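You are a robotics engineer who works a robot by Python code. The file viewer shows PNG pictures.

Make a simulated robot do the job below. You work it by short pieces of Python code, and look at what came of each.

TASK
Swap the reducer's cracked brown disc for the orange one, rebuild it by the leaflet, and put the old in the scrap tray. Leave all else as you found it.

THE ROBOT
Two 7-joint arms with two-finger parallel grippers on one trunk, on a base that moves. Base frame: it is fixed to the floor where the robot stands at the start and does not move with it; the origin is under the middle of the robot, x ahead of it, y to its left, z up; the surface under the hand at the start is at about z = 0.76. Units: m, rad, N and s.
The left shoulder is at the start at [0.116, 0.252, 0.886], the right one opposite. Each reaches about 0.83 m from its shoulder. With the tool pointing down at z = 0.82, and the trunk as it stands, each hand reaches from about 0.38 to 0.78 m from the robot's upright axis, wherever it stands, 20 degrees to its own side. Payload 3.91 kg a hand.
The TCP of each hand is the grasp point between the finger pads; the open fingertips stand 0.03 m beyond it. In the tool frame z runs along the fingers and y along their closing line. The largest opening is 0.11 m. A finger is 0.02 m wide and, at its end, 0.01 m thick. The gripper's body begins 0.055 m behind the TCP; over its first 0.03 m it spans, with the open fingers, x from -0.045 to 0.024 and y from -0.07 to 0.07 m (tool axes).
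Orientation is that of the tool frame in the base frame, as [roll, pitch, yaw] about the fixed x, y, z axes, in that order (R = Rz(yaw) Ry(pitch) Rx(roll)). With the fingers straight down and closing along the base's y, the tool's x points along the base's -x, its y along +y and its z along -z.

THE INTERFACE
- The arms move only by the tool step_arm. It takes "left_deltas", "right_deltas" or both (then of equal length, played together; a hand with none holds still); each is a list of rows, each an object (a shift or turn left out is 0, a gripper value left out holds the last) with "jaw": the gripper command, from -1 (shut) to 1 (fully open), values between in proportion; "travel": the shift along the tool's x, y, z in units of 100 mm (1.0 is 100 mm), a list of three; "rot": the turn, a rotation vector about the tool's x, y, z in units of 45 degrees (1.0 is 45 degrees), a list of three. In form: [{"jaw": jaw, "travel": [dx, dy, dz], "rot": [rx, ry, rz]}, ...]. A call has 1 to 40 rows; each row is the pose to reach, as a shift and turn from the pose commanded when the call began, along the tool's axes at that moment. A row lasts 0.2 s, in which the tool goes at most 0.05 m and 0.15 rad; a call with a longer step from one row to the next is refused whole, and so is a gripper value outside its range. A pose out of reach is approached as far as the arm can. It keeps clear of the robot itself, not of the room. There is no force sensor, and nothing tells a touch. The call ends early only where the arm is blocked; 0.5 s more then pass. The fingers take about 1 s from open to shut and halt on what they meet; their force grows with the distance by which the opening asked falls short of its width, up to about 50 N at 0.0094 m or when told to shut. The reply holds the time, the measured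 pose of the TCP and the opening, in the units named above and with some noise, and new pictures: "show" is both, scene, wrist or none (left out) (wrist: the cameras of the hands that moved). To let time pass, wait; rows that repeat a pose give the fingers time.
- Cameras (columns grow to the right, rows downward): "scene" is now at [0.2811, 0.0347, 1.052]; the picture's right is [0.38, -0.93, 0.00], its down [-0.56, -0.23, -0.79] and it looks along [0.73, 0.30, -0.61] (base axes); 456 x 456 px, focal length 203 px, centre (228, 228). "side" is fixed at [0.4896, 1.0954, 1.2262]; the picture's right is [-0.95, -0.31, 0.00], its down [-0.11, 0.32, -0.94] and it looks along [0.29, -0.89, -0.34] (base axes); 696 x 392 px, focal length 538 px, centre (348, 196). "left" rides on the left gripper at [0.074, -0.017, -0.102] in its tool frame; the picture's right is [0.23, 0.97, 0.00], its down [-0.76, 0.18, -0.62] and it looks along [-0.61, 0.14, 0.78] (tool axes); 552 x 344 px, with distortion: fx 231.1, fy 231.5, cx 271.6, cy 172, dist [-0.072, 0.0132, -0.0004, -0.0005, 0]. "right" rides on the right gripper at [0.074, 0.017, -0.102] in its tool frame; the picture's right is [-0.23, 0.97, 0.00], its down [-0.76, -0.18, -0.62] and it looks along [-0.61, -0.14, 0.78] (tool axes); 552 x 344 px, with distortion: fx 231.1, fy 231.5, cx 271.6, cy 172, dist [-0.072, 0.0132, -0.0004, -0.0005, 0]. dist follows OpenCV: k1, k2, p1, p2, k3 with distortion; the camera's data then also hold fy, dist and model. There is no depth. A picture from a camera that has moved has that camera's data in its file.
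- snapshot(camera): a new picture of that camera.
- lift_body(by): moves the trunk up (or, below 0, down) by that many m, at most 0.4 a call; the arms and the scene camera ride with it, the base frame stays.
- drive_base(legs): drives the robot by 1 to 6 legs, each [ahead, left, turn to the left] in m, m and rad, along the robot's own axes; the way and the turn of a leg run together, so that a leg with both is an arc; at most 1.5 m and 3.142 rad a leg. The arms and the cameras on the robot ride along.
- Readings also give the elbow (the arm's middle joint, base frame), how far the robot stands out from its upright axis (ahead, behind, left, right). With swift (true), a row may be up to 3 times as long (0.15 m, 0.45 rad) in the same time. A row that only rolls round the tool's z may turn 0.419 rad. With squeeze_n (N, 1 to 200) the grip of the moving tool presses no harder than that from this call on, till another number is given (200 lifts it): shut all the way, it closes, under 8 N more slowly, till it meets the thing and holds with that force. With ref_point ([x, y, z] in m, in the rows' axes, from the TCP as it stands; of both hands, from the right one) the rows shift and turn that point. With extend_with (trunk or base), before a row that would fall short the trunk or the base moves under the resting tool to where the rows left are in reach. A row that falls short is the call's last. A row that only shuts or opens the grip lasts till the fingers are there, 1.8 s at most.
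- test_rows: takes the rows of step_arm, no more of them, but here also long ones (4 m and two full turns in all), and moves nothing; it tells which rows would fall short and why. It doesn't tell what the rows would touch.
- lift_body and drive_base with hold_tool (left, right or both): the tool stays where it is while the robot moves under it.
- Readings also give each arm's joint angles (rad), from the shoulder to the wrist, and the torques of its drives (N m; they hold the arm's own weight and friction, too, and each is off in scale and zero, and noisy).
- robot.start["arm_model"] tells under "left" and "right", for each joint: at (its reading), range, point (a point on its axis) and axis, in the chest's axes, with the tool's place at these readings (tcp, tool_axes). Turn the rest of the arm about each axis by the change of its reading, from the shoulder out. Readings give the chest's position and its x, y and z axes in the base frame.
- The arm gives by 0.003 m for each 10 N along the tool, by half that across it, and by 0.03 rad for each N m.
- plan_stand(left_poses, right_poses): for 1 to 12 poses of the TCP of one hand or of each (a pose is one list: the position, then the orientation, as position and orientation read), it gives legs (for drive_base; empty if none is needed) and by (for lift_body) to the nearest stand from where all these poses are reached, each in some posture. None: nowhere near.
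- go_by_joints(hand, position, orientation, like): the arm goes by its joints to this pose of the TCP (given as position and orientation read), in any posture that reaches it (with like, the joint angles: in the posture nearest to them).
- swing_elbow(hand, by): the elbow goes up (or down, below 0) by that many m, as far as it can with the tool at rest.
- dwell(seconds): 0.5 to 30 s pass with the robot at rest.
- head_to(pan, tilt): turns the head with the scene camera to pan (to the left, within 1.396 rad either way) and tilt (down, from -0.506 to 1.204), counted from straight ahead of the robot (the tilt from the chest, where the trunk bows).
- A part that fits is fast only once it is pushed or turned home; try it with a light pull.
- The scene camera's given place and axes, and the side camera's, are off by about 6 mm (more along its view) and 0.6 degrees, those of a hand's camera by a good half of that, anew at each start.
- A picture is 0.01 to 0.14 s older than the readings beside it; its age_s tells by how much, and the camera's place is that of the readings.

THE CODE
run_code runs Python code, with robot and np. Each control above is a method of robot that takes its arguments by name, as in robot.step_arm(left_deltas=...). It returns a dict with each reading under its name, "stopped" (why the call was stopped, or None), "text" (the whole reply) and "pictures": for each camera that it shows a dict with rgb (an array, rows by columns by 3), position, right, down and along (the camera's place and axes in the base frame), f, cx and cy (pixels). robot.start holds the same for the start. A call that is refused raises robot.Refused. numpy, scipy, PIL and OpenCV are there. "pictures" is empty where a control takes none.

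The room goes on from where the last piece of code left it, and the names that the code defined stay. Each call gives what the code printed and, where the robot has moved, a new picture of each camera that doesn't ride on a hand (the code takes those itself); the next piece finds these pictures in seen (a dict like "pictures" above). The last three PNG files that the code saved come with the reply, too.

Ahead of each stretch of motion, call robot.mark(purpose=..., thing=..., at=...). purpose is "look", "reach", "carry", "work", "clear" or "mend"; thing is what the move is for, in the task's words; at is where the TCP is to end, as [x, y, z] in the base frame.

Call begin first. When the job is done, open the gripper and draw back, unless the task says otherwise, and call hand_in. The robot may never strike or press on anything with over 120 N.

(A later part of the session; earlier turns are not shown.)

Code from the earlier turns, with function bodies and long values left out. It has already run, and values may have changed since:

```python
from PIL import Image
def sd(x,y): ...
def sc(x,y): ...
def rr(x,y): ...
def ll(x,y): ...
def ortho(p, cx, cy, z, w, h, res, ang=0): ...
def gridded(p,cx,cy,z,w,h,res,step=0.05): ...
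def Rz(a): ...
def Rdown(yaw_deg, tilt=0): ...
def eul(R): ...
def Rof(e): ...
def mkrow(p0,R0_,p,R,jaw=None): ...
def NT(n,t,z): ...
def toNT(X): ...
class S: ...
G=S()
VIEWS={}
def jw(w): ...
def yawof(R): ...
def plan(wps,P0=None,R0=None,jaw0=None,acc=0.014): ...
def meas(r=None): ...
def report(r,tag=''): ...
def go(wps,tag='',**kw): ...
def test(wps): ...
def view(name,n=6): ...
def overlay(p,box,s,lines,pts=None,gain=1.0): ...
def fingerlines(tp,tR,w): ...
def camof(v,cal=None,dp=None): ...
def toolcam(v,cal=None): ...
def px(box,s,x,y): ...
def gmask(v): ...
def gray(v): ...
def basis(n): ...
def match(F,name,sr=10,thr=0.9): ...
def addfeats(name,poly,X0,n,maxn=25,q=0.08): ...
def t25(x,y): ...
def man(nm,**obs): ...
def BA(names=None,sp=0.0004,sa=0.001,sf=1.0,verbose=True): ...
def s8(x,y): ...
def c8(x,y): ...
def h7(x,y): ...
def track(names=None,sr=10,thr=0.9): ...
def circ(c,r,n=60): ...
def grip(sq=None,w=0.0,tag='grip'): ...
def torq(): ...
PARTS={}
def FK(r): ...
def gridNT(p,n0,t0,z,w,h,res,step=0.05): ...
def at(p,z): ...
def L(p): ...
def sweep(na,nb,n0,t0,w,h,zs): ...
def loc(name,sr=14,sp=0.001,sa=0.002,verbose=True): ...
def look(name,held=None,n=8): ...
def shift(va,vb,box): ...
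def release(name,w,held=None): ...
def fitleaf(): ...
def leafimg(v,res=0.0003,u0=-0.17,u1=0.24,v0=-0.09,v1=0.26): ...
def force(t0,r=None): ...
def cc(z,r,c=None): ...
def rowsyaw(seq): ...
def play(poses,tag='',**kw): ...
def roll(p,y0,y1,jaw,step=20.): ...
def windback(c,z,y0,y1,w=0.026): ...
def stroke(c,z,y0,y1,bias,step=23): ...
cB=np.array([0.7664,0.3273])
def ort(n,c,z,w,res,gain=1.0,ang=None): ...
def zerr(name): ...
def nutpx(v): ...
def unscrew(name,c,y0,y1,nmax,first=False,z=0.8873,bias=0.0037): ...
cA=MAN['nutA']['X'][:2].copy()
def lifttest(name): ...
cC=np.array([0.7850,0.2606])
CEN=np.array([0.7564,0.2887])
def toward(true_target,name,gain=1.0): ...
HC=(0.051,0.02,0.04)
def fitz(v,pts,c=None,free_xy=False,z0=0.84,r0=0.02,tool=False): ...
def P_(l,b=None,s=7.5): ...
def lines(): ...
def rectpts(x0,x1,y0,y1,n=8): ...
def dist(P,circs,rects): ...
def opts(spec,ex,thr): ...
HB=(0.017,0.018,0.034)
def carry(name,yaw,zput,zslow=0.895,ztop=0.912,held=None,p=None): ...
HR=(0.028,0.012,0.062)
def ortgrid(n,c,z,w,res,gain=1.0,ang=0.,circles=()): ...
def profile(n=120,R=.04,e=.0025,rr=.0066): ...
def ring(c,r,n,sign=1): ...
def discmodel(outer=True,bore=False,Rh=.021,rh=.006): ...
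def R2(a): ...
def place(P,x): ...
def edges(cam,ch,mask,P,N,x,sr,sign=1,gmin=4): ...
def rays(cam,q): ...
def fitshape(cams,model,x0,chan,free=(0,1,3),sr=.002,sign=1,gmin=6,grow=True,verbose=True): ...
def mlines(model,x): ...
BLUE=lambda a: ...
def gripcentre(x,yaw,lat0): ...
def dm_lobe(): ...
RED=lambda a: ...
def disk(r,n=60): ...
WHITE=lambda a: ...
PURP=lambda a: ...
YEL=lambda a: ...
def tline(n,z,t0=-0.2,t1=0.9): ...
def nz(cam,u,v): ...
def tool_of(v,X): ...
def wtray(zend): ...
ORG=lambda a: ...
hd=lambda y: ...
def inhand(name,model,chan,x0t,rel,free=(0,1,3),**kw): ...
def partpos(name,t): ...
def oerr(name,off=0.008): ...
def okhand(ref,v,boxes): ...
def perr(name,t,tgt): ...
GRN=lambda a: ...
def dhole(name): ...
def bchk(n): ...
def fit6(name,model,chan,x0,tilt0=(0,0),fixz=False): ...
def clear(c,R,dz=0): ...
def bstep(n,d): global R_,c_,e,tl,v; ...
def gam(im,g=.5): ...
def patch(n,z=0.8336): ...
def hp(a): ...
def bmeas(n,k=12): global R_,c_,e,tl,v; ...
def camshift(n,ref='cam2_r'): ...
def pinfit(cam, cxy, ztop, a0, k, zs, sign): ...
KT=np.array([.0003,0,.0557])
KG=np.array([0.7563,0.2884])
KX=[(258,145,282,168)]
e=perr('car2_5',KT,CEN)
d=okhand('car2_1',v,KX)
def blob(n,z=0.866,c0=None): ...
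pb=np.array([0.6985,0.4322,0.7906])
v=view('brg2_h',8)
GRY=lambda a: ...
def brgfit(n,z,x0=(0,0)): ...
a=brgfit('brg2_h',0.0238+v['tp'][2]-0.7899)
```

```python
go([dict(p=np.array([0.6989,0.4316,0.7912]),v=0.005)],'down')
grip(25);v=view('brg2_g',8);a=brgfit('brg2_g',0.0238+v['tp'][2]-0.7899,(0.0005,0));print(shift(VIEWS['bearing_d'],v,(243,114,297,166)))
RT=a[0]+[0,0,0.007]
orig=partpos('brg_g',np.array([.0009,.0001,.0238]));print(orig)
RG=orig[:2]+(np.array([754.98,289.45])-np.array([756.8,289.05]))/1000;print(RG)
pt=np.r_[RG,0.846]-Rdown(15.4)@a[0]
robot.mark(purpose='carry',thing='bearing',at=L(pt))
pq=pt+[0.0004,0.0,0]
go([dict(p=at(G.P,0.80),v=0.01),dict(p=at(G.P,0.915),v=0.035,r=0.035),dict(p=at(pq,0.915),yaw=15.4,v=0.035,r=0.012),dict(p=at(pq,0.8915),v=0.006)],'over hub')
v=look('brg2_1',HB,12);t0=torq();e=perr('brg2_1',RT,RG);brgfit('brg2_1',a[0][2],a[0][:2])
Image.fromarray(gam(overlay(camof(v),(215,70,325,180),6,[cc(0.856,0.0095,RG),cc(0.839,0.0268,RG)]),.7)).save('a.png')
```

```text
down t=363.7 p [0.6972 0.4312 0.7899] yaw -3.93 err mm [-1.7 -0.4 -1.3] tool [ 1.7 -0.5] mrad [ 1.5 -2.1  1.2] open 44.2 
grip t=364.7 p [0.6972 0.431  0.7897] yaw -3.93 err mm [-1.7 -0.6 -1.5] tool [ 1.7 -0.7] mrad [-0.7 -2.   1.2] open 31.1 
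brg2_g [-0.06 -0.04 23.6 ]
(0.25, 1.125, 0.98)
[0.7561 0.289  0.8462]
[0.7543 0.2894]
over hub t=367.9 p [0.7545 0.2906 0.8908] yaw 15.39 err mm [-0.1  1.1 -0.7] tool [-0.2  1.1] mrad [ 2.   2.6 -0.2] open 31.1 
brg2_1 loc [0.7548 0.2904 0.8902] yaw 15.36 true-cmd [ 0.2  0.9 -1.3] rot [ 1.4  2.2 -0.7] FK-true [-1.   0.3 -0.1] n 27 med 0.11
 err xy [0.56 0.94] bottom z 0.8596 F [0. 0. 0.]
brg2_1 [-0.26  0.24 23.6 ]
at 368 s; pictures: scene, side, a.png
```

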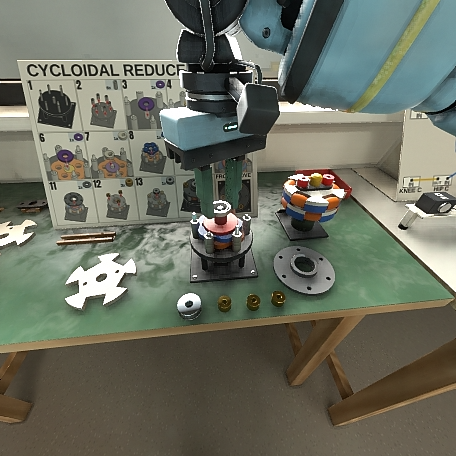

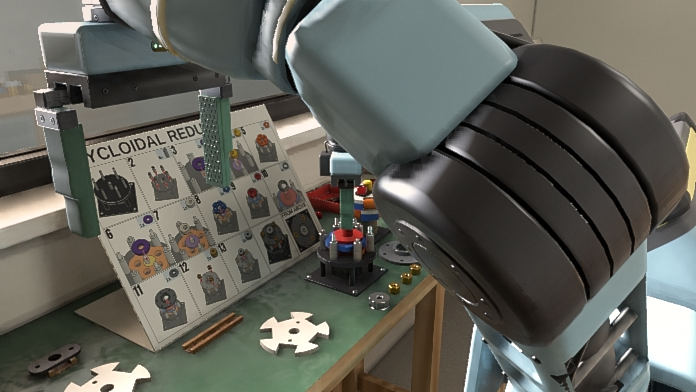

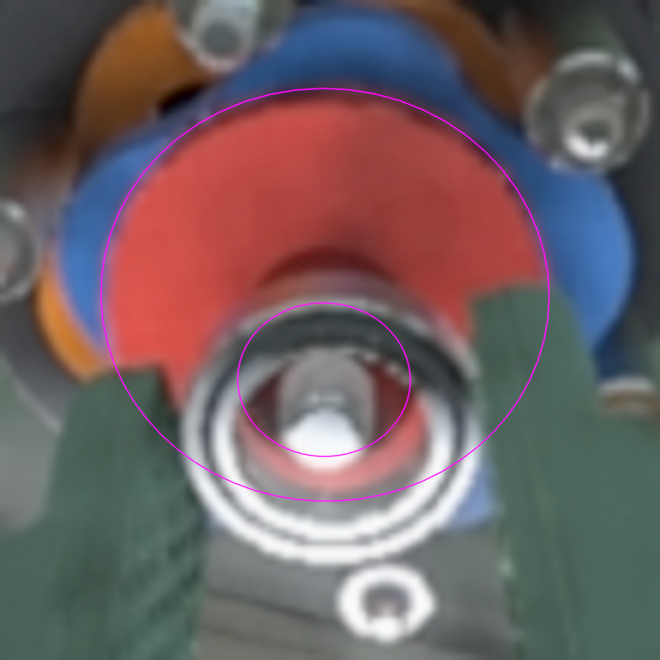

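```python
RG=np.array([0.7549,0.28945]);RX=[(243,140,297,172)]
go([dict(p=G.P+[0.0,-0.0006,-0.0022],v=0.002)],'centre');v=look('brg2_2',HB,10);e=perr('brg2_2',RT,RG)
if np.hypot(*e[:2])<0.0008:
    go([dict(p=G.P+[-e[0]*.5,-e[1]*.5,0.8525-e[2]],v=0.0015)],'on');v=look('brg2_3',HB,10);e=perr('brg2_3',RT,RG);brgfit('brg2_3',a[0][2],a[0][:2])
Image.fromarray(gam(overlay(camof(v),(215,70,325,180),6,[]),.7)).save('a.png')
```

```text
centre t=368.4 p [0.7535 0.2889 0.8897] yaw 15.39 err mm [-1.1  0.   0.4] tool [1.  0.3] mrad [ 2.   2.6 -0.2] open 31.1 
brg2_2 loc [0.7544 0.2893 0.8891] yaw 15.36 true-cmd [-0.2  0.5 -0.2] rot [ 1.7  1.6 -0.6] FK-true [-0.7  0.4 -0.1] n 29 med 0.10
 err xy [-0.5  -0.08] bottom z 0.8585 F [ 0.8 -0.3 -0.1]
on t=369.9 p [0.7533 0.291  0.8825] yaw 15.39 err mm [-1.5  2.1 -0.8] tool [0.9 2.4] mrad [ 0.   2.1 -0.2] open 31.1 
brg2_3 loc [0.7547 0.2905 0.8831] yaw 15.33 true-cmd [-0.2  1.6 -0.1] rot [ 0.3  0.8 -1.3] FK-true [-0.4  0.1  0. ] n 28 med 0.11
 err xy [-0.17  1.05] bottom z 0.8525 F [ 0.2  0.3 -0.5]
brg2_3 [-0.14 -0.03 23.6 ]
at 370 s; pictures: scene, side, a.png
```

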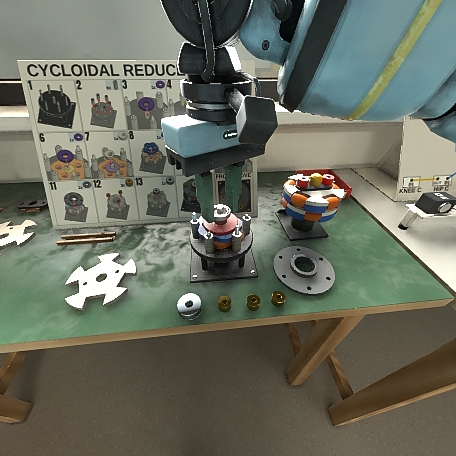

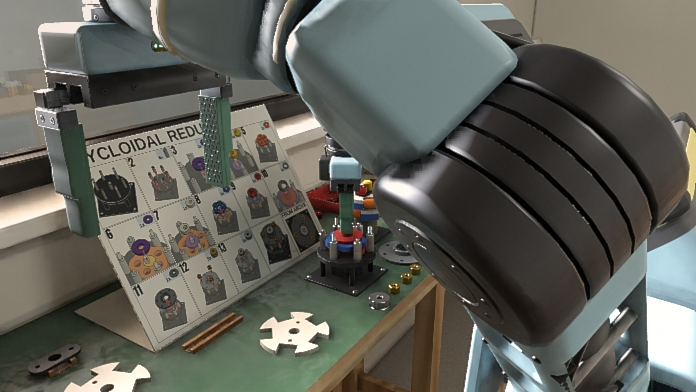

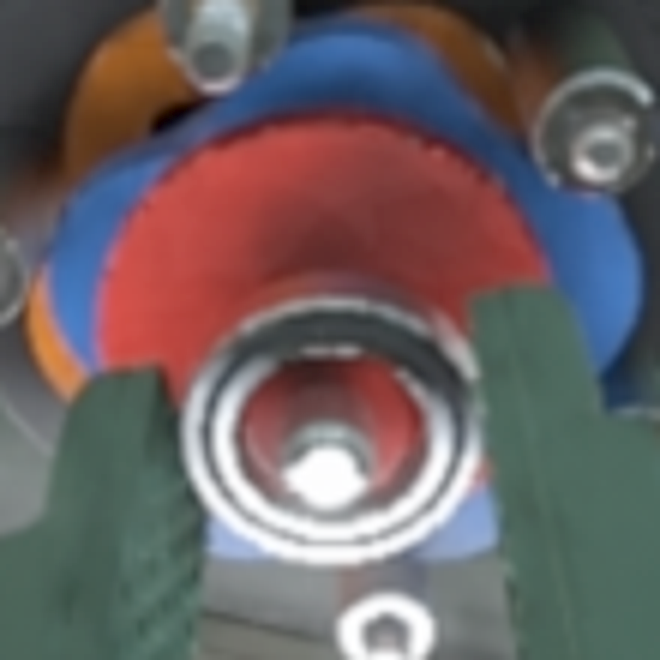

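```python
bz=G.P[2]-e[2];RC=np.array([0.7562,0.2888]);off=np.array([0.0002,-0.0009])
go([dict(p=np.r_[np.array([0.7556,0.2890])+off,bz+0.8440],v=0.004),dict(p=np.r_[np.array([0.7571,0.2884])+off,bz+0.8415],v=0.0015)],'down')
v=look('brg2_4',HB,10);e=perr('brg2_4',RT,RC);print(blob('brg2_4'))
Image.fromarray(gam(overlay(camof(v),(215,70,325,180),6,[]),.7)).save('a.png')
```

```text
down t=371.2 p [0.7576 0.2878 0.8712] yaw 15.39 err mm [ 0.3  0.3 -1. ] tool [-0.4  0.2] mrad [ 2.   2.6 -0.2] open 31.1 
brg2_4 loc [0.7582 0.2878 0.8718] yaw 15.32 true-cmd [ 0.9  0.3 -0.5] rot [ 1.5  1.7 -1.4] FK-true [-0.2 -0.   0.2] n 29 med 0.11
 err xy [ 2.03 -0.94] bottom z 0.8412 F [ 0.8 -0.1  0.1]
(array([758.72, 288.9 ]), 5047)
at 371 s; pictures: scene, side, a.png
```

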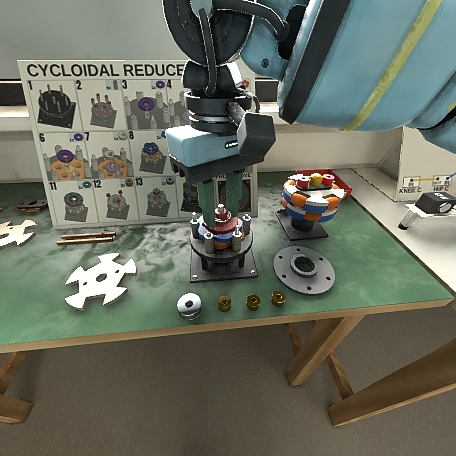

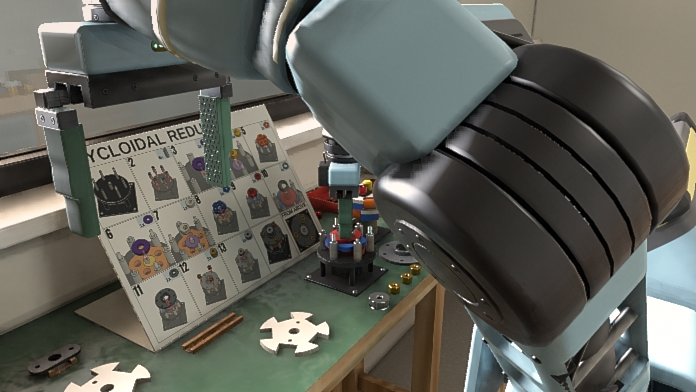

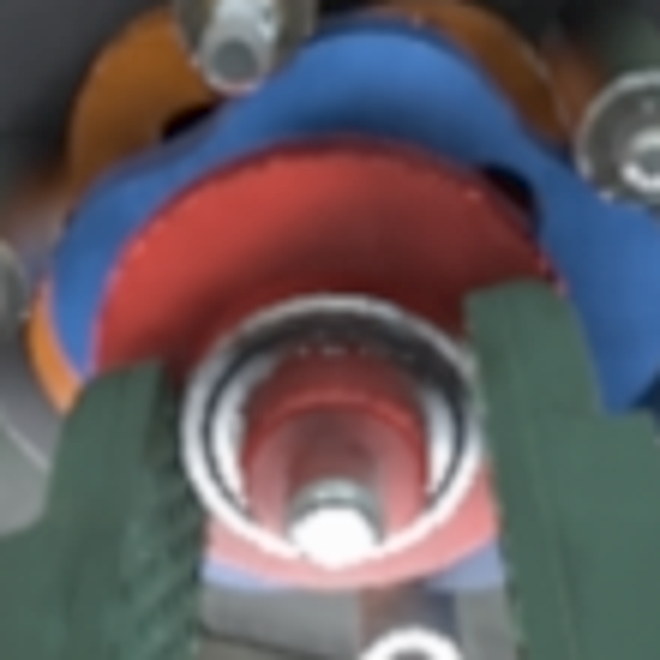

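```python
def flange(n):return fitshape([camof(VIEWS[n])],disk(0.0268),np.r_[CEN[:2],0.8388,0],RED,free=(0,1),sr=.003,grow=False,verbose=False)[:2]*1000
print([(n,np.round(flange(n),2)) for n in('brg_h','brg_o','brg_g','brg2_1','brg2_3','brg2_4')])
go([dict(p=G.P+[-0.0012,0.0004,-0.0012],v=0.001)],'centre')
v=look('brg2_5',HB,10);e=perr('brg2_5',RT,RC);print(flange('brg2_5'))
```

```text
[('brg_h', array([756.77, 289.2 ])), ('brg_o', array([756.61, 289.2 ])), ('brg_g', array([757.08, 288.49])), ('brg2_1', array([755.78, 289.61])), ('brg2_3', array([755.49, 289.81])), ('brg2_4', array([758.4 , 287.99]))]
centre t=371.9 p [0.7551 0.2865 0.8711] yaw 15.39 err mm [-1.  -1.4  0.1] tool [ 1.3 -1.1] mrad [ 2.   2.6 -0.2] open 31.1 
brg2_5 loc [0.7563 0.2872 0.8705] yaw 15.32 true-cmd [ 0.2 -0.7 -0.5] rot [ 1.2  1.5 -1.3] FK-true [-0.5  0.5 -0.2] n 29 med 0.11
 err xy [ 0.12 -1.57] bottom z 0.8399 F [-0.1 -0.4  0.1]
[757.5936 287.5645]
at 372 s; pictures: scene, side
```

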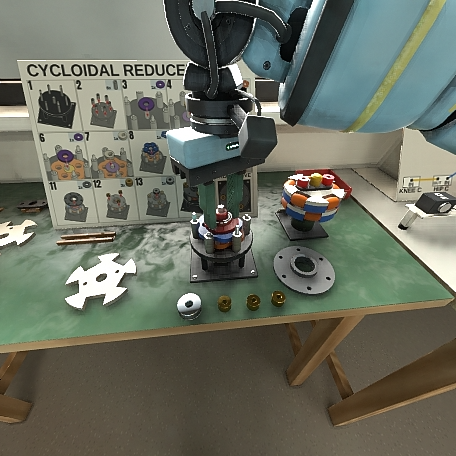

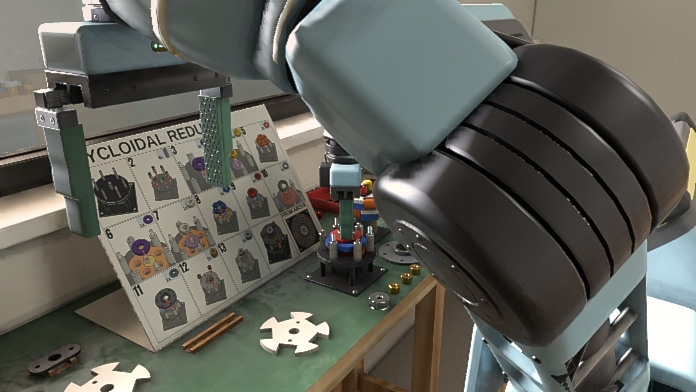

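```python
go([dict(p=G.P+[-0.0002,0.0009,-0.0010],v=0.001)],'centre')
v=look('brg2_6',HB,10);e=perr('brg2_6',RT,RC);print(flange('brg2_6'))
```

```text
centre t=372.8 p [0.7549 0.2888 0.8703] yaw 15.39 err mm [-1.   0.   0.3] tool [1.  0.3] mrad [ 0.   2.1 -0.2] open 31.1 
brg2_6 loc [0.7556 0.2888 0.8705] yaw 15.31 true-cmd [-0.3  0.   0.5] rot [-0.   1.2 -1.6] FK-true [-0.1 -0.1 -0.3] n 28 med 0.09
 err xy [-0.55 -0.  ] bottom z 0.8399 F [-0.2  0.3  1.1]
[757.1692 287.906 ]
at 373 s; pictures: scene, side
```

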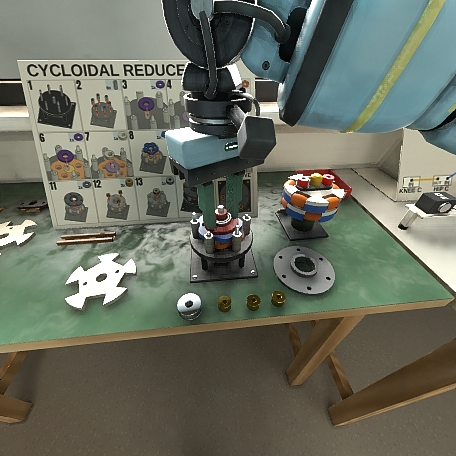

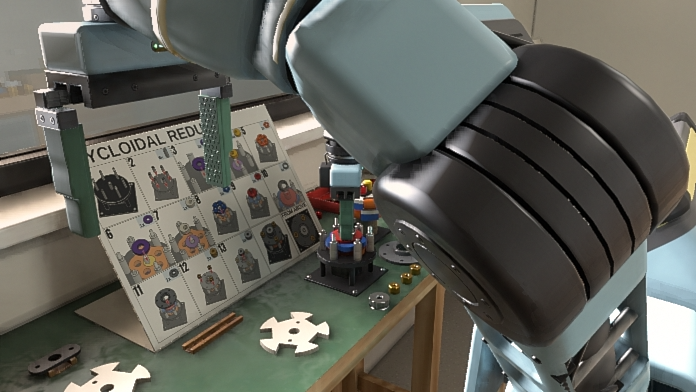

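```python
go([dict(p=G.P+[0.0003,0.0003,-0.0013],v=0.001)],'seat')
v=look('brg2_7',HB,10);e=perr('brg2_7',RT,RC);print(flange('brg2_7'))
if np.hypot(*e[:2])<0.0009:
    robot.mark(purpose='clear',thing='bearing',at=L(at(G.P,0.905)))
    grip(None,0.043,'release');v=look('brg2_r',HB,12)
    for n in('brg_o','brg2_r'):
        x=fitshape([camof(VIEWS[n])],disk(0.0158),np.r_[RC,0.8462,0],GRY,free=(0,1),grow=False,verbose=False);print(n,x[:2]*1000,flange(n))
Image.fromarray(np.hstack([overlay(camof(VIEWS[n]),(215,70,325,180),5,[cc(0.8462,0.016,RC)]) for n in(list(VIEWS)[-1],'brg_o')])).save('a.png')
Image.fromarray(np.hstack([gam(overlay(camof(VIEWS[n]),(180,40,360,200),3,[]),.7) for n in('cov_g','cov_p','cov_d')])).save('b.png')
print(PARTS['cover']['put'][0],[(n,camof(VIEWS[n])['tp2'],round(yawof(camof(VIEWS[n])['tR2']),2)) for n in('cov_g','cov_p','cov_d','cover_r')])
```

```text
seat t=373.7 p [0.7549 0.2892 0.8698] yaw 15.39 err mm [-1.3  0.1  1.1] tool [1.2 0.4] mrad [ 0.6  0.2 -0.2] open 31.1 
brg2_7 loc [0.7557 0.2892 0.8699] yaw 15.30 true-cmd [-0.5  0.1  1.2] rot [-0.1 -0.6 -1.7] FK-true [-0.2  0.5 -0.3] n 28 med 0.07
 err xy [-0.36  0.35] bottom z 0.8393 F [ 0.   1.1 -3.6]
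[756.9116 288.6126]
release t=374.3 p [0.7558 0.2895 0.8691] yaw 15.39 err mm [-0.4  0.4  0.4] tool [0.3 0.5] mrad [ 0.6  0.2 -0.2] open 42.9 
brg2_r loc [0.7558 0.2893 0.8699] yaw 15.33 true-cmd [-0.4  0.2  1.1] rot [ 0.2 -0.4 -1.2] FK-true [-0.6  0.8  0.3] n 28 med 0.10
brg_o [756.0639 288.6538] [756.6095 289.2011]
brg2_r [756.332  288.2008] [757.1955 288.398 ]
[0.6761 0.1727 0.7962] [('cov_g', array([0.7555, 0.2881, 0.8798]), np.float64(15.4)), ('cov_p', array([0.7557, 0.2888, 0.8857]), np.float64(15.42)), ('cov_d', array([0.6771, 0.1736, 0.7973]), np.float64(-24.1)), ('cover_r', array([0.6767, 0.1725, 0.7955]), np.float64(-24.1))]
at 374 s; pictures: scene, side, a.png, b.png
```

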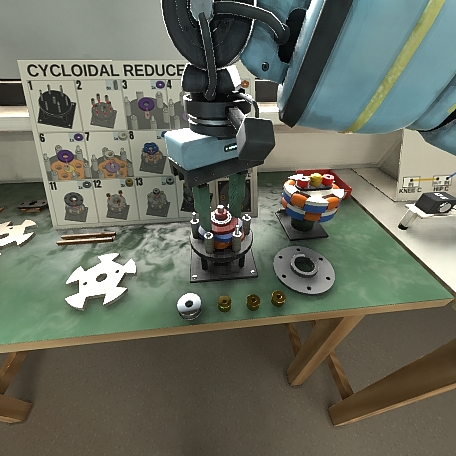

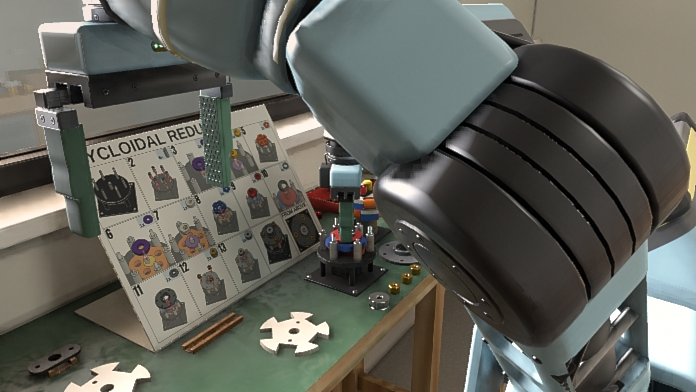

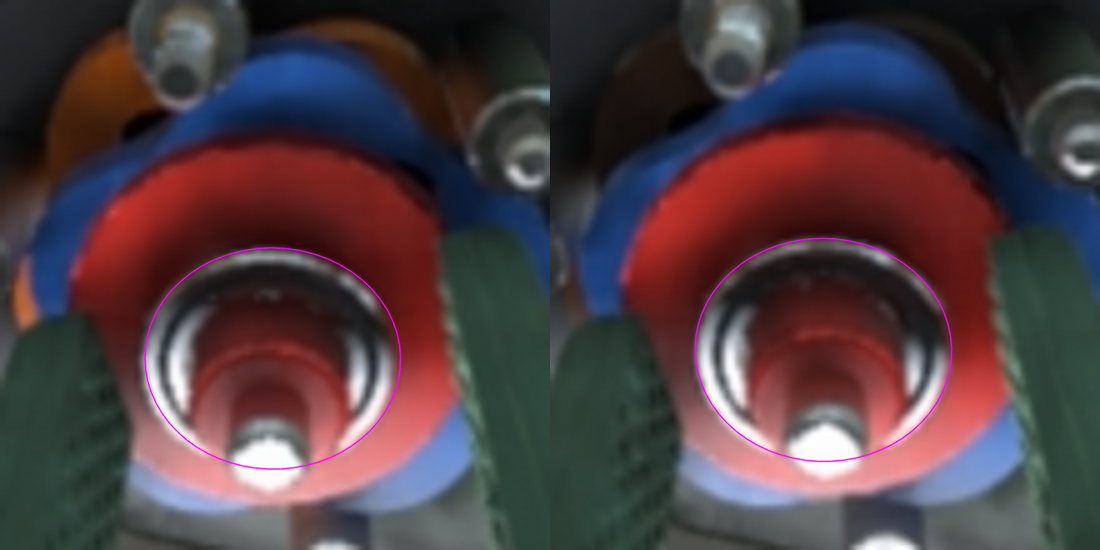

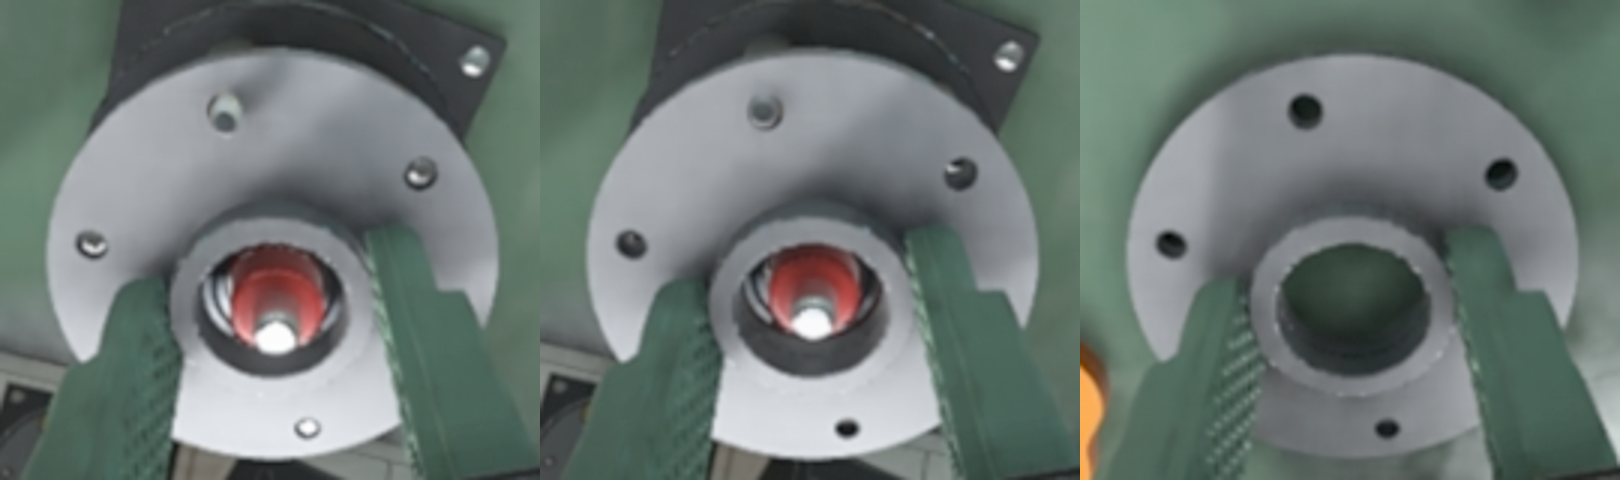

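```python
def covmodel():
    t=np.linspace(0,2*np.pi,20,endpoint=False);u=np.c_[np.cos(t),np.sin(t)];Ps=[];Ns=[];gs=[]
    for k in range(6):Ps.append(0.04*hd(60*k)+0.0032*u);Ns.append(-u);gs.append(np.full(20,k))
    return np.vstack(Ps),np.vstack(Ns),np.concatenate(gs)
CM=covmodel()
def covfit(n,z,x0=(0,0),rel=0.2,free=(0,1,3)):
    a=inhand(n,CM,GRY,[x0[0],x0[1],z],rel,free=free,verbose=False,sr=.002,gmin=5);print(n,np.round(a[0]*1000,2),'rel %.2f'%a[1]);return a
for n in('cov_p','cov_d'):
    covfit(n,0.0313);covfit(n,0.0313,free=(0,1,2,3))
pv=np.array([0.6763,0.1728,0.7972])
robot.mark(purpose='reach',thing='cover',at=L(pv))
go([dict(p=at(G.P,0.895),v=0.015),dict(p=at(G.P,0.910),v=0.02,r=0.01),dict(p=at(pv,0.910),yaw=-24,w=0.055,r=0.03),dict(p=at(pv,0.815),v=0.03)],'to cover',squeeze_n=45)
v=view('cov2_h',8);a=covfit('cov2_h',v['tp'][2]-0.7659,free=(0,1,2,3))
Image.fromarray(overlay(a[2],(170,30,370,200),5,mlines(CM,a[3]))).save('a.png')
```

```text
cov_p [-1.25  0.16 31.3 ] rel -0.12
cov_p [-1.73 -0.07 32.33] rel -0.02
cov_d [-1.46  0.05 31.3 ] rel -0.02
cov_d [-1.78 -0.08 32.16] rel -0.04
to cover t=377.2 p [0.6758 0.1708 0.8133] yaw -24.16 err mm [-0.5 -2.  -1.7] tool [-0.4 -2. ] mrad [ 1.8  2.5 -2.7] open 55.0 
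cov2_h [-2.47  1.44 48.72] rel 0.38
at 377 s; pictures: scene, side, a.png
```

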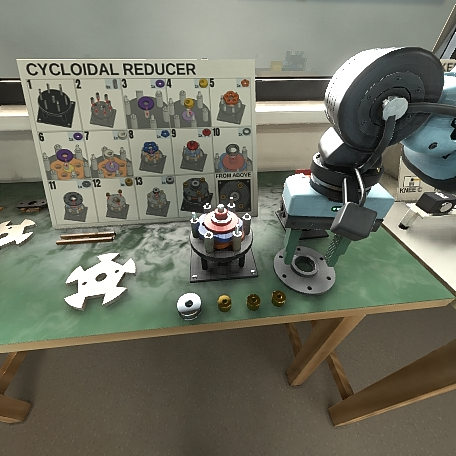

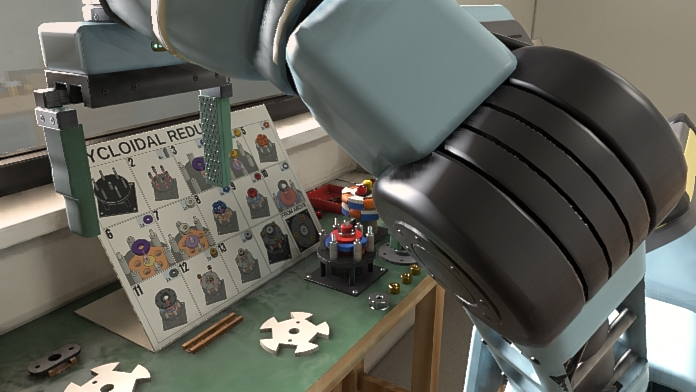

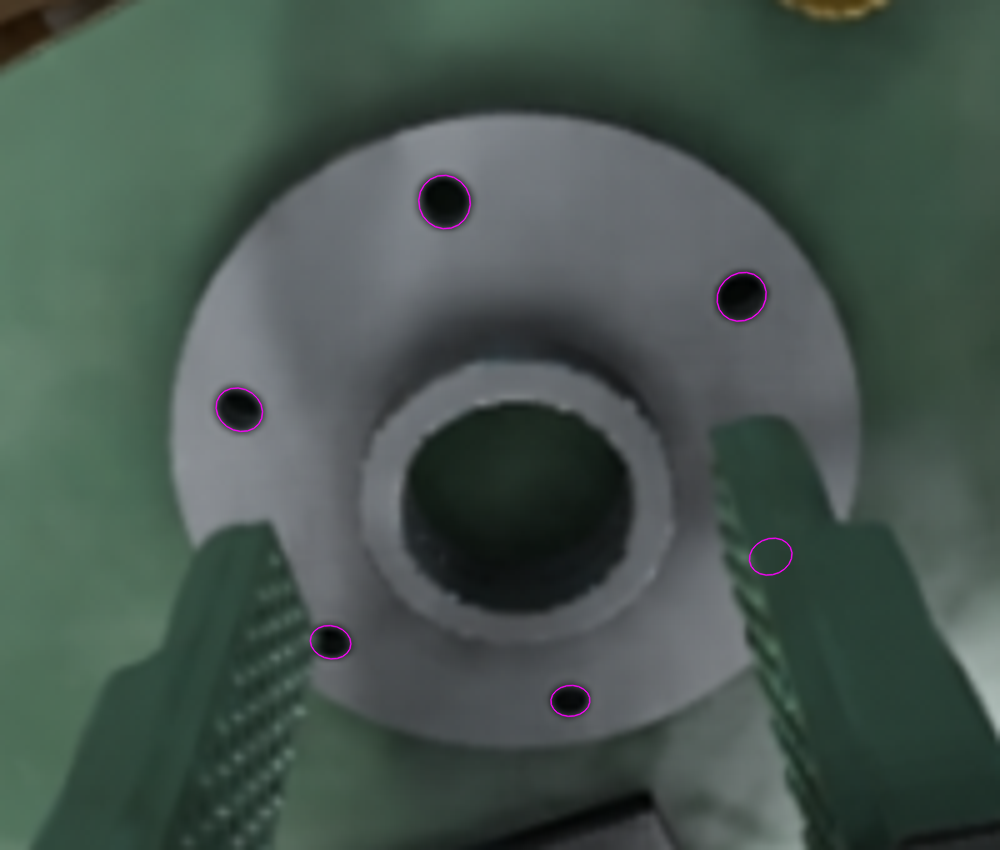

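```python
go([dict(p=at(G.P+Rdown(-24)@[-0.0016,-0.0001,0],0.7974),v=0.006)],'down')
grip(45);v=view('cov2_g',8);a=covfit('cov2_g',0.032,(-0.001,0),free=(0,1,2,3))
VT,VREL=a[0],a[1]
# reference: where the same fit put the cover when it was still on the studs
ar=covfit('cov_p',0.0323,(-0.0017,0),0,free=(0,1,2,3));print(partpos('cov_p',ar[0]),partpos('cov_g',ar[0]),yawof(camof(VIEWS['cov_g'])['tR2'])+ar[1],CEN,np.mean([cA[:2],cB[:2],cC[:2]],0))
yv=15.5-VREL;pt=np.r_[CEN[:2],0.8478]-Rdown(yv)@VT
robot.mark(purpose='carry',thing='cover',at=L(pt))
pq=pt+[0.0002,-0.0007,0]
go([dict(p=at(G.P,0.805),v=0.006),dict(p=at(G.P,0.920),v=0.03,r=0.02),dict(p=at(pq,0.920),yaw=yv,v=0.03,r=0.008),dict(p=at(pq,0.9005),v=0.006)],'over studs')
v=look('cov2_1',HC,12);t0=torq();a=covfit('cov2_1',VT[2],VT[:2],VREL);VB=VT+[0,0,0.0055];e=perr('cov2_1',VB,CEN)
Image.fromarray(gam(overlay(camof(v),(180,40,360,200),5,[]),.7)).save('a.png')
```

```text
down t=378.2 p [0.6771 0.1722 0.7968] yaw -24.16 err mm [-0.6  0.1 -0.6] tool [ 0.6 -0.1] mrad [ 1.8  2.5 -2.7] open 55.0 
grip t=379.1 p [0.6768 0.1718 0.7967] yaw -24.16 err mm [-0.9 -0.3 -0.7] tool [ 0.7 -0.6] mrad [ 1.8  2.5 -2.7] open 42.6 
cov2_g [-1.52 -0.12 32.24] rel 0.29
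cov_p [-1.73 -0.06 32.29] rel -0.00
[0.7573 0.2891 0.8534] [0.7571 0.2885 0.8475] 15.40079582799885 [0.7564 0.2887] [0.7565 0.2887]
over studs t=382.6 p [0.7557 0.2882 0.8992] yaw 15.05 err mm [ 0.6  0.5 -1.3] tool [-0.7  0.3] mrad [-1.1  1.8 -3. ] open 42.6 
cov2_1 loc [0.7561 0.2879 0.8989] yaw 15.09 true-cmd [ 1.   0.2 -1.6] rot [-2.   1.3 -2.1] FK-true [-1.6 -0.4 -0.2] n 26 med 0.09
cov2_1 [-1.45 -0.08 32.24] rel 0.29
 err xy [ 1.13 -0.61] bottom z 0.8612 F [0. 0. 0.]
at 383 s; pictures: scene, side, a.png
```

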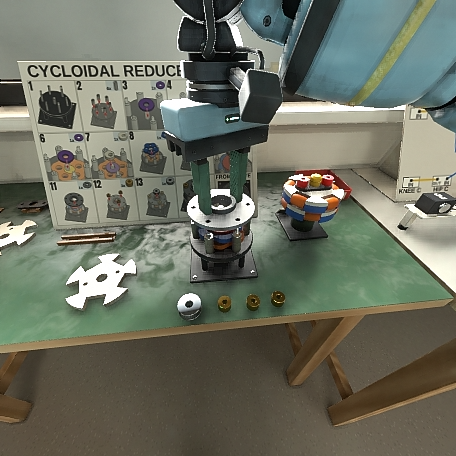

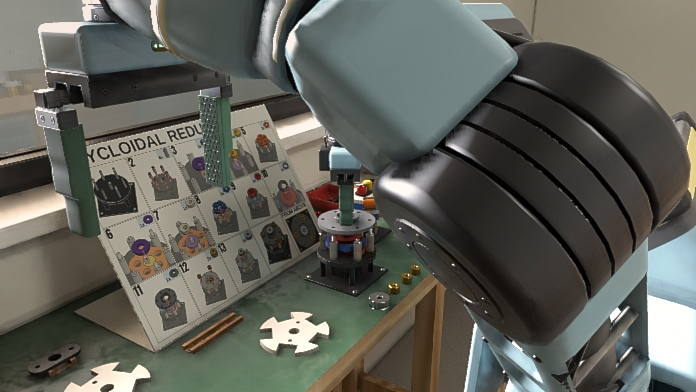

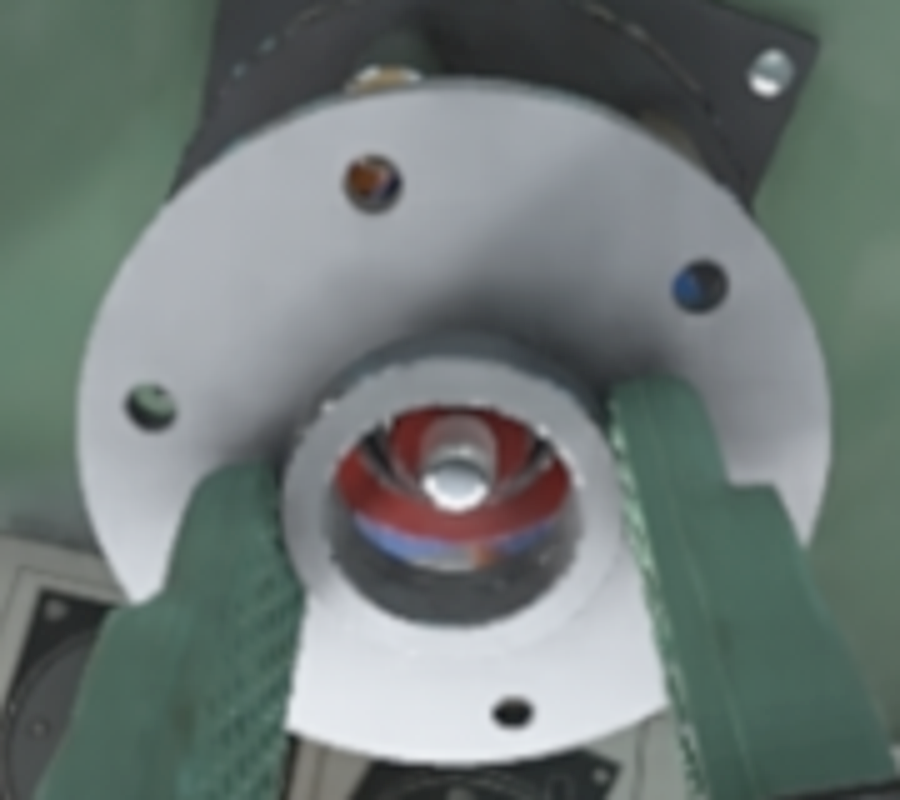

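```python
VG=np.array([0.7570,0.28875]);e=perr('cov2_1',VB,VG)
go([dict(p=G.P+[-e[0]*.7,-e[1]*.7,0.8582-e[2]-0.0007],v=0.002)],'centre');v=look('cov2_2',HC,10);e=perr('cov2_2',VB,VG)
if np.hypot(*e[:2])>0.0005:
    go([dict(p=G.P+[-e[0]*.5,-e[1]*.5,-0.0005],v=0.002)],'centre');v=look('cov2_3',HC,10);e=perr('cov2_3',VB,VG)
if np.hypot(*e[:2])<=0.0006:
    go([dict(p=G.P+[-e[0]*.5,-e[1]*.5,0.8540-e[2]],v=0.0012)],'on');v=look('cov2_4',HC,10);e=perr('cov2_4',VB,VG)
covfit(list(VIEWS)[-1],VT[2],VT[:2],VREL)
Image.fromarray(gam(overlay(camof(v),(180,40,360,200),5,[]),.7)).save('a.png')
```

```text
err xy [ 0.53 -0.66] bottom z 0.8612 F [0. 0. 0.]
centre t=383.1 p [0.7545 0.2888 0.8963] yaw 15.05 err mm [-0.2  0.6 -0.5] tool [0.1 0.7] mrad [-1.1  1.8 -3. ] open 42.6 
cov2_2 loc [0.7547 0.2886 0.8962] yaw 15.08 true-cmd [-0.1  0.4 -0.6] rot [-1.5  1.3 -2.4] FK-true [-1.2 -1.2 -0.4] n 26 med 0.09
 err xy [-0.88  0.09] bottom z 0.8585 F [ 0.4  0.2 -1.2]
centre t=383.7 p [0.7561 0.2877 0.8954] yaw 15.05 err mm [ 0.9 -0.4 -0.9] tool [-0.8 -0.7] mrad [-1.1  1.8 -3. ] open 42.6 
cov2_3 loc [0.7559 0.2881 0.896 ] yaw 15.09 true-cmd [ 0.7 -0.  -0.3] rot [-0.5  1.6 -2.1] FK-true [-1.8 -1.1  0.1] n 27 med 0.13
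 err xy [ 0.31 -0.39] bottom z 0.8583 F [ 0.   0.6 -0.7]
on t=384.8 p [0.7553 0.2898 0.8924] yaw 15.05 err mm [0.3 1.5 0.3] tool [-0.7  1.3] mrad [-1.1  1.8 -3. ] open 42.6 
cov2_4 loc [0.7551 0.2892 0.8923] yaw 15.12 true-cmd [0.1 0.8 0.3] rot [-1.7  0.7 -1.7] FK-true [-1.4 -0.7 -0. ] n 27 med 0.09
 err xy [-0.39  0.63] bottom z 0.8546 F [ 0.5  0.4 -2.5]
cov2_4 [-1.46 -0.09 32.24] rel 0.32
at 385 s; pictures: scene, side, a.png
```

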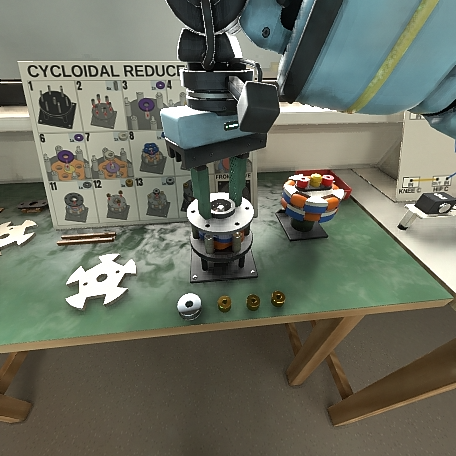

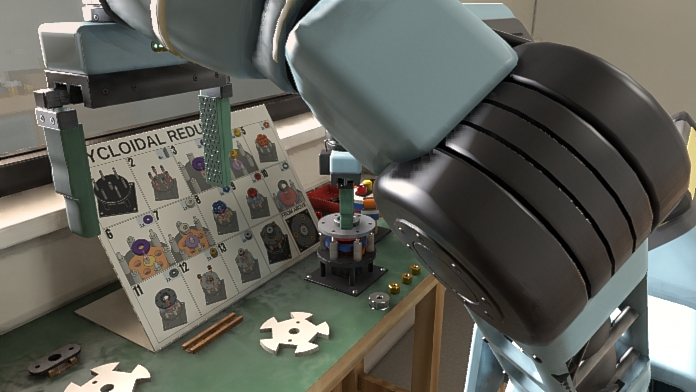

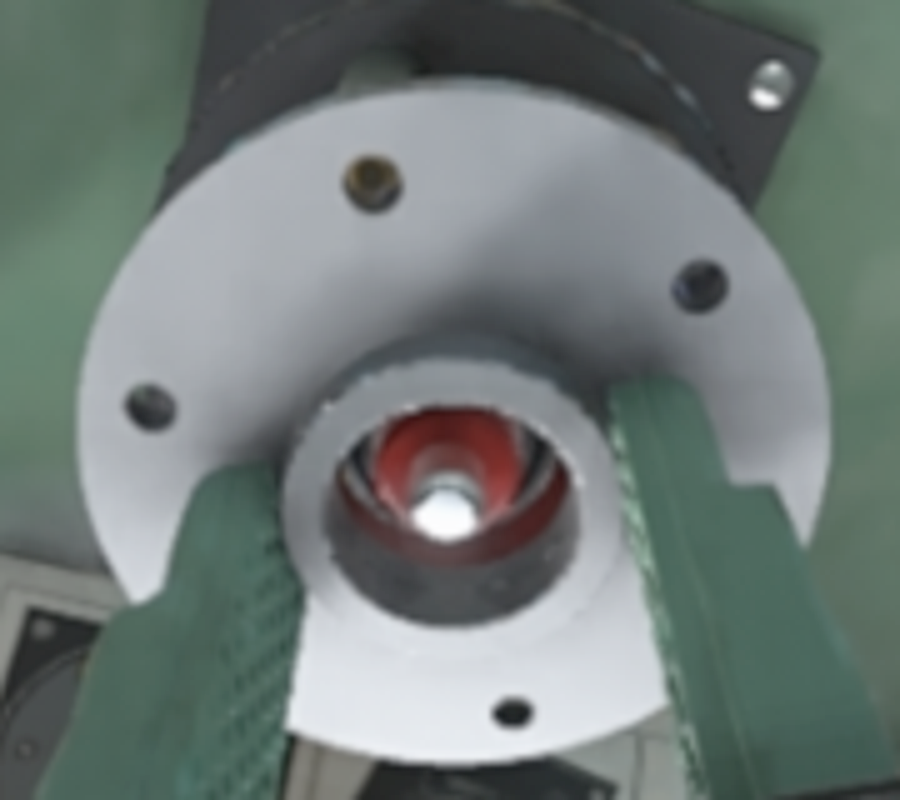

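```python
go([dict(p=G.P+[0.0002,-0.0004,-0.003],v=0.0012)],'on');v=look('cov2_5',HC,10);e=perr('cov2_5',VB,VG);a=covfit('cov2_5',VT[2],VT[:2],VREL)
if camof(v)['tp2'][2]-G.P[2]<0.0013:
    go([dict(p=G.P+[-e[0]*.5,-e[1]*.5,0.8445-e[2]],v=0.0015)],'on');v=look('cov2_6',HC,10);e=perr('cov2_6',VB,VG);a=covfit('cov2_6',VT[2],VT[:2],VREL)
Image.fromarray(gam(overlay(camof(v),(180,40,360,200),5,[]),.7)).save('a.png')
```

```text
on t=385.6 p [0.7553 0.2887 0.8885] yaw 15.05 err mm [ 0.1  0.8 -0.6] tool [-0.3  0.7] mrad [-1.1  1.8 -3. ] open 42.6 
cov2_5 loc [0.7552 0.2893 0.8886] yaw 15.12 true-cmd [-0.   1.4 -0.4] rot [-1.2  1.3 -1.7] FK-true [-1.6 -0.7  0.4] n 26 med 0.08
 err xy [-0.35  0.8 ] bottom z 0.8509 F [ 0.4  0.4 -1.4]
cov2_5 [-1.45 -0.12 32.24] rel 0.32
on t=386.9 p [0.7555 0.2865 0.8812] yaw 15.05 err mm [ 0.1 -1.  -1.5] tool [ 0.2 -1. ] mrad [-0.5  4.  -3. ] open 42.6 
cov2_6 loc [0.7557 0.288  0.8816] yaw 15.13 true-cmd [ 0.3  0.5 -1. ] rot [-0.3  3.  -1.4] FK-true [-1.4 -1.   0.1] n 26 med 0.10
 err xy [ 0.12 -0.46] bottom z 0.8439 F [-0.   0.4 -0.6]
cov2_6 [-1.42 -0.11 32.24] rel 0.39
at 387 s; pictures: scene, side, a.png
```

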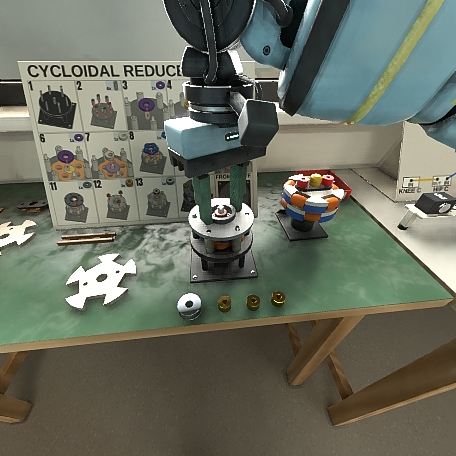

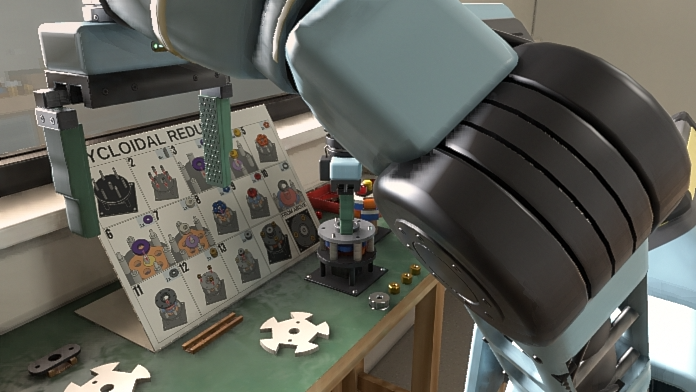

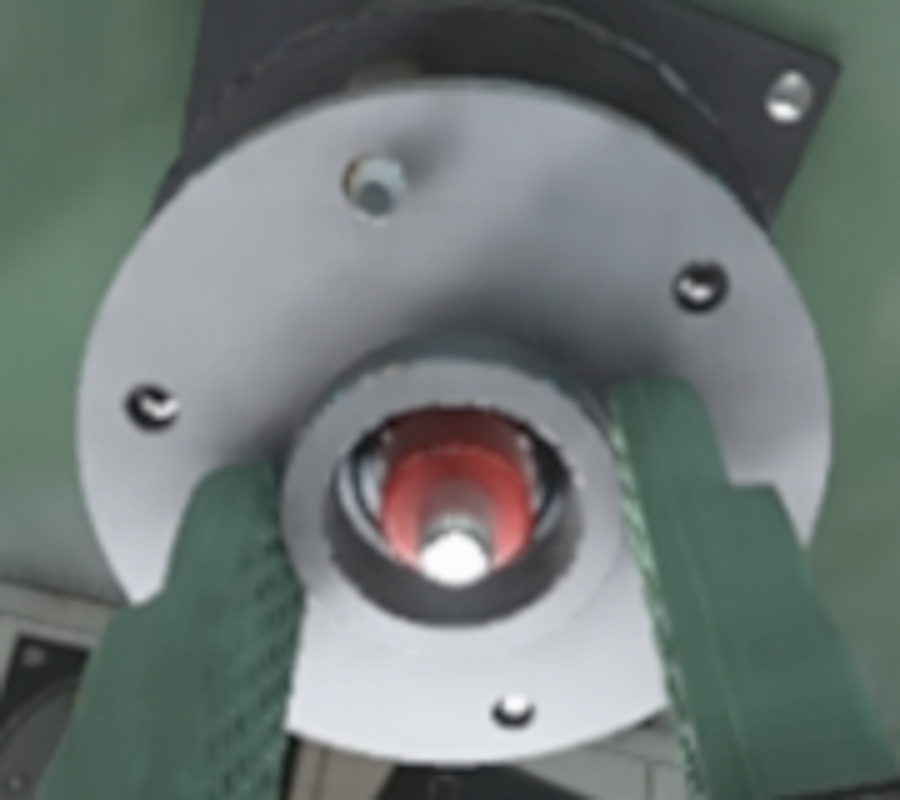

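```python
go([dict(p=G.P+[-0.0001,0.0002,-0.0042],v=0.0012)],'seat');v=look('cov2_7',HC,10);e=perr('cov2_7',VB,VG);a=covfit('cov2_7',VT[2],VT[:2],VREL)
if camof(v)['tp2'][2]<0.8806:
    robot.mark(purpose='clear',thing='cover',at=L(at(G.P,0.905)))
    grip(None,0.054,'release');v=look('cov2_r',HC,10)
Image.fromarray(np.hstack([gam(overlay(camof(VIEWS[n]),(180,40,360,200),4,[]),.7) for n in(list(VIEWS)[-1],'cov_o2')])).save('a.png')
for k in('nutB','nutA','nutC','knob'):print(k,{a_:(b_[0] if isinstance(b_,tuple) else b_) for a_,b_ in PARTS[k].items()})
for n in VIEWS:
    if n.startswith('nut'):print(n,np.round(VIEWS[n]['cmd'][0],4),np.round(camof(VIEWS[n])['tp2'],4),round(yawof(VIEWS[n]['cmd'][1]),1),round(VIEWS[n]['open']*1000,1),nutpx(VIEWS[n]))
```

```text
seat t=387.9 p [0.7542 0.2903 0.8804] yaw 15.05 err mm [-1.1  2.6  1.9] tool [0.4 2.8] mrad [-1.1  1.8 -3. ] open 42.6 
cov2_7 loc [0.7547 0.289  0.8797] yaw 15.03 true-cmd [-0.6  1.3  1.2] rot [-2.5  0.9 -3.1] FK-true [-1.1 -1.2 -0.3] n 26 med 0.11
 err xy [-0.8   0.45] bottom z 0.8419 F [-0.4  1.7 -8.4]
cov2_7 [-1.54 -0.3  32.24] rel 0.27
release t=388.5 p [0.7548 0.289  0.878 ] yaw 15.05 err mm [-0.5  1.3 -0.5] tool [0.1 1.4] mrad [ 0.3  1.1 -3. ] open 53.8 
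cov2_r loc [0.7549 0.2887 0.8782] yaw 15.07 true-cmd [-0.4  1.  -0.3] rot [-0.4 -0.1 -2.6] FK-true [-1.2 -0.8 -0.2] n 27 med 0.12
nutB {'cmd': array([0.7662, 0.3272, 0.8808]), 'w': 0.0165, 'label': 'brass nut', 'in': 'nutB_f', 'put': array([0.6627, 0.3172, 0.7935])}
nutA {'label': 'brass nut', 'in': 'nutA_f', 'put': array([0.653 , 0.2784, 0.7943])}
nutC {'label': 'brass nut', 'in': 'nutC_f', 'put': array([0.644 , 0.2425, 0.7958])}
knob {'cmd': array([0.7573, 0.2877, 0.89  ]), 'meas': array([0.7574, 0.2884, 0.8892]), 'w': 0.0299, 'put': array([0.6777, 0.365 , 0.7915])}
nutB_o [0.7662 0.3272 0.8808] [0.766  0.3273 0.8801] -80.0 28.9 (np.float64(124.13), np.float64(157.63))
nutB_g [0.7662 0.3272 0.8808] [0.7664 0.3274 0.8808] -80.0 16.5 (np.float64(123.73), np.float64(157.08))
nutB_p [0.7662 0.3272 0.8858] [0.7665 0.3274 0.8808] -80.0 16.5 (np.float64(123.72), np.float64(157.11))
nutB_p2 [0.7662 0.3272 0.8918] [0.7667 0.3275 0.8809] -80.0 16.5 (np.float64(123.71), np.float64(157.03))
nutB_t [0.7664 0.3273 0.882 ] [0.7667 0.3275 0.881 ] -67.0 16.5 (np.float64(123.61), np.float64(156.83))
nutB_g2 [0.7664 0.3273 0.8866] [0.7665 0.3271 0.8868] 166.0 17.2 (np.float64(119.71), np.float64(151.59))
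nutB_u1 [0.7664 0.3273 0.8878] [0.7665 0.3277 0.8872] -75.0 17.2 (np.float64(119.82), np.float64(152.02))
nutB_u2 [0.7664 0.3273 0.8895] [0.7659 0.3273 0.8875] 45.0 17.0 (np.float64(119.77), np.float64(151.88))
nutB_g3 [0.7664 0.3273 0.8868] [0.7658 0.3274 0.8871] 80.0 16.7 (np.float64(119.04), np.float64(151.29))
nutB_u3 [0.7664 0.3273 0.8896] [0.7659 0.3267 0.8872] -120.0 16.7 (np.float64(118.65), np.float64(152.37))
nutB_u4 [0.7664 0.3273 0.8896] [0.7666 0.3278 0.8878] 45.0 16.7 (np.float64(118.85), np.float64(151.2))
nutB_o2 [0.7664 0.3273 0.8872] [0.7661 0.3288 0.8867] -80.0 25.5 (np.float64(122.37), np.float64(154.84))
nutB_f [0.7664 0.3273 0.897 ] [0.766  0.3272 0.8963] 46.0 17.3 (np.float64(122.68), np.float64(155.6))
nutB_d [0.6627 0.3172 0.7935] [0.6625 0.3168 0.7944] -14.0 17.3 (np.float64(122.99), np.float64(156.58))
nutB_r [0.6627 0.3172 0.7935] [0.6625 0.3167 0.7944] -14.0 28.3 (np.float64(123.09), np.float64(156.65))
nutA_o [0.718  0.2781 0.889 ] [0.7183 0.2793 0.8888] -135.0 28.3 (np.float64(119.6), np.float64(151.91))
nutA_g [0.7178 0.2773 0.8869] [0.7183 0.2782 0.8863] -135.0 17.1 (np.float64(120.97), np.float64(153.63))
nutA_f [0.718  0.2781 0.8954] [0.7174 0.2782 0.8956] 55.0 17.8 (np.float64(121.99), np.float64(154.55))
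nutA_d [0.653  0.2784 0.7943] [0.6493 0.2773 0.7961] -14.0 17.8 (np.float64(121.46), np.float64(154.18))
nutA_r [0.653  0.2784 0.7943] [0.6494 0.2774 0.795 ] -14.0 27.6 (np.float64(122.06), np.float64(154.76))
nutC_o [0.7848 0.2609 0.889 ] [0.7861 0.2609 0.8877] -150.0 27.6 (np.float64(120.63), np.float64(152.47))
nutC_g [0.7837 0.2606 0.8882] [0.7848 0.2603 0.8878] -150.0 18.0 (np.float64(118.55), np.float64(150.61))
nutC_f [0.785  0.2606 0.8956] [0.7855 0.2608 0.8949] 40.0 17.9 (np.float64(120.54), np.float64(153.89))
nutC_d [0.644  0.2425 0.7958] [0.6434 0.2427 0.7966] -14.0 17.9 (np.float64(120.32), np.float64(153.38))
nutC_r [0.644  0.2425 0.7958] [0.6447 0.2422 0.7934] -14.0 27.9 (np.float64(122.14), np.float64(154.47))
at 389 s; pictures: scene, side, a.png
```

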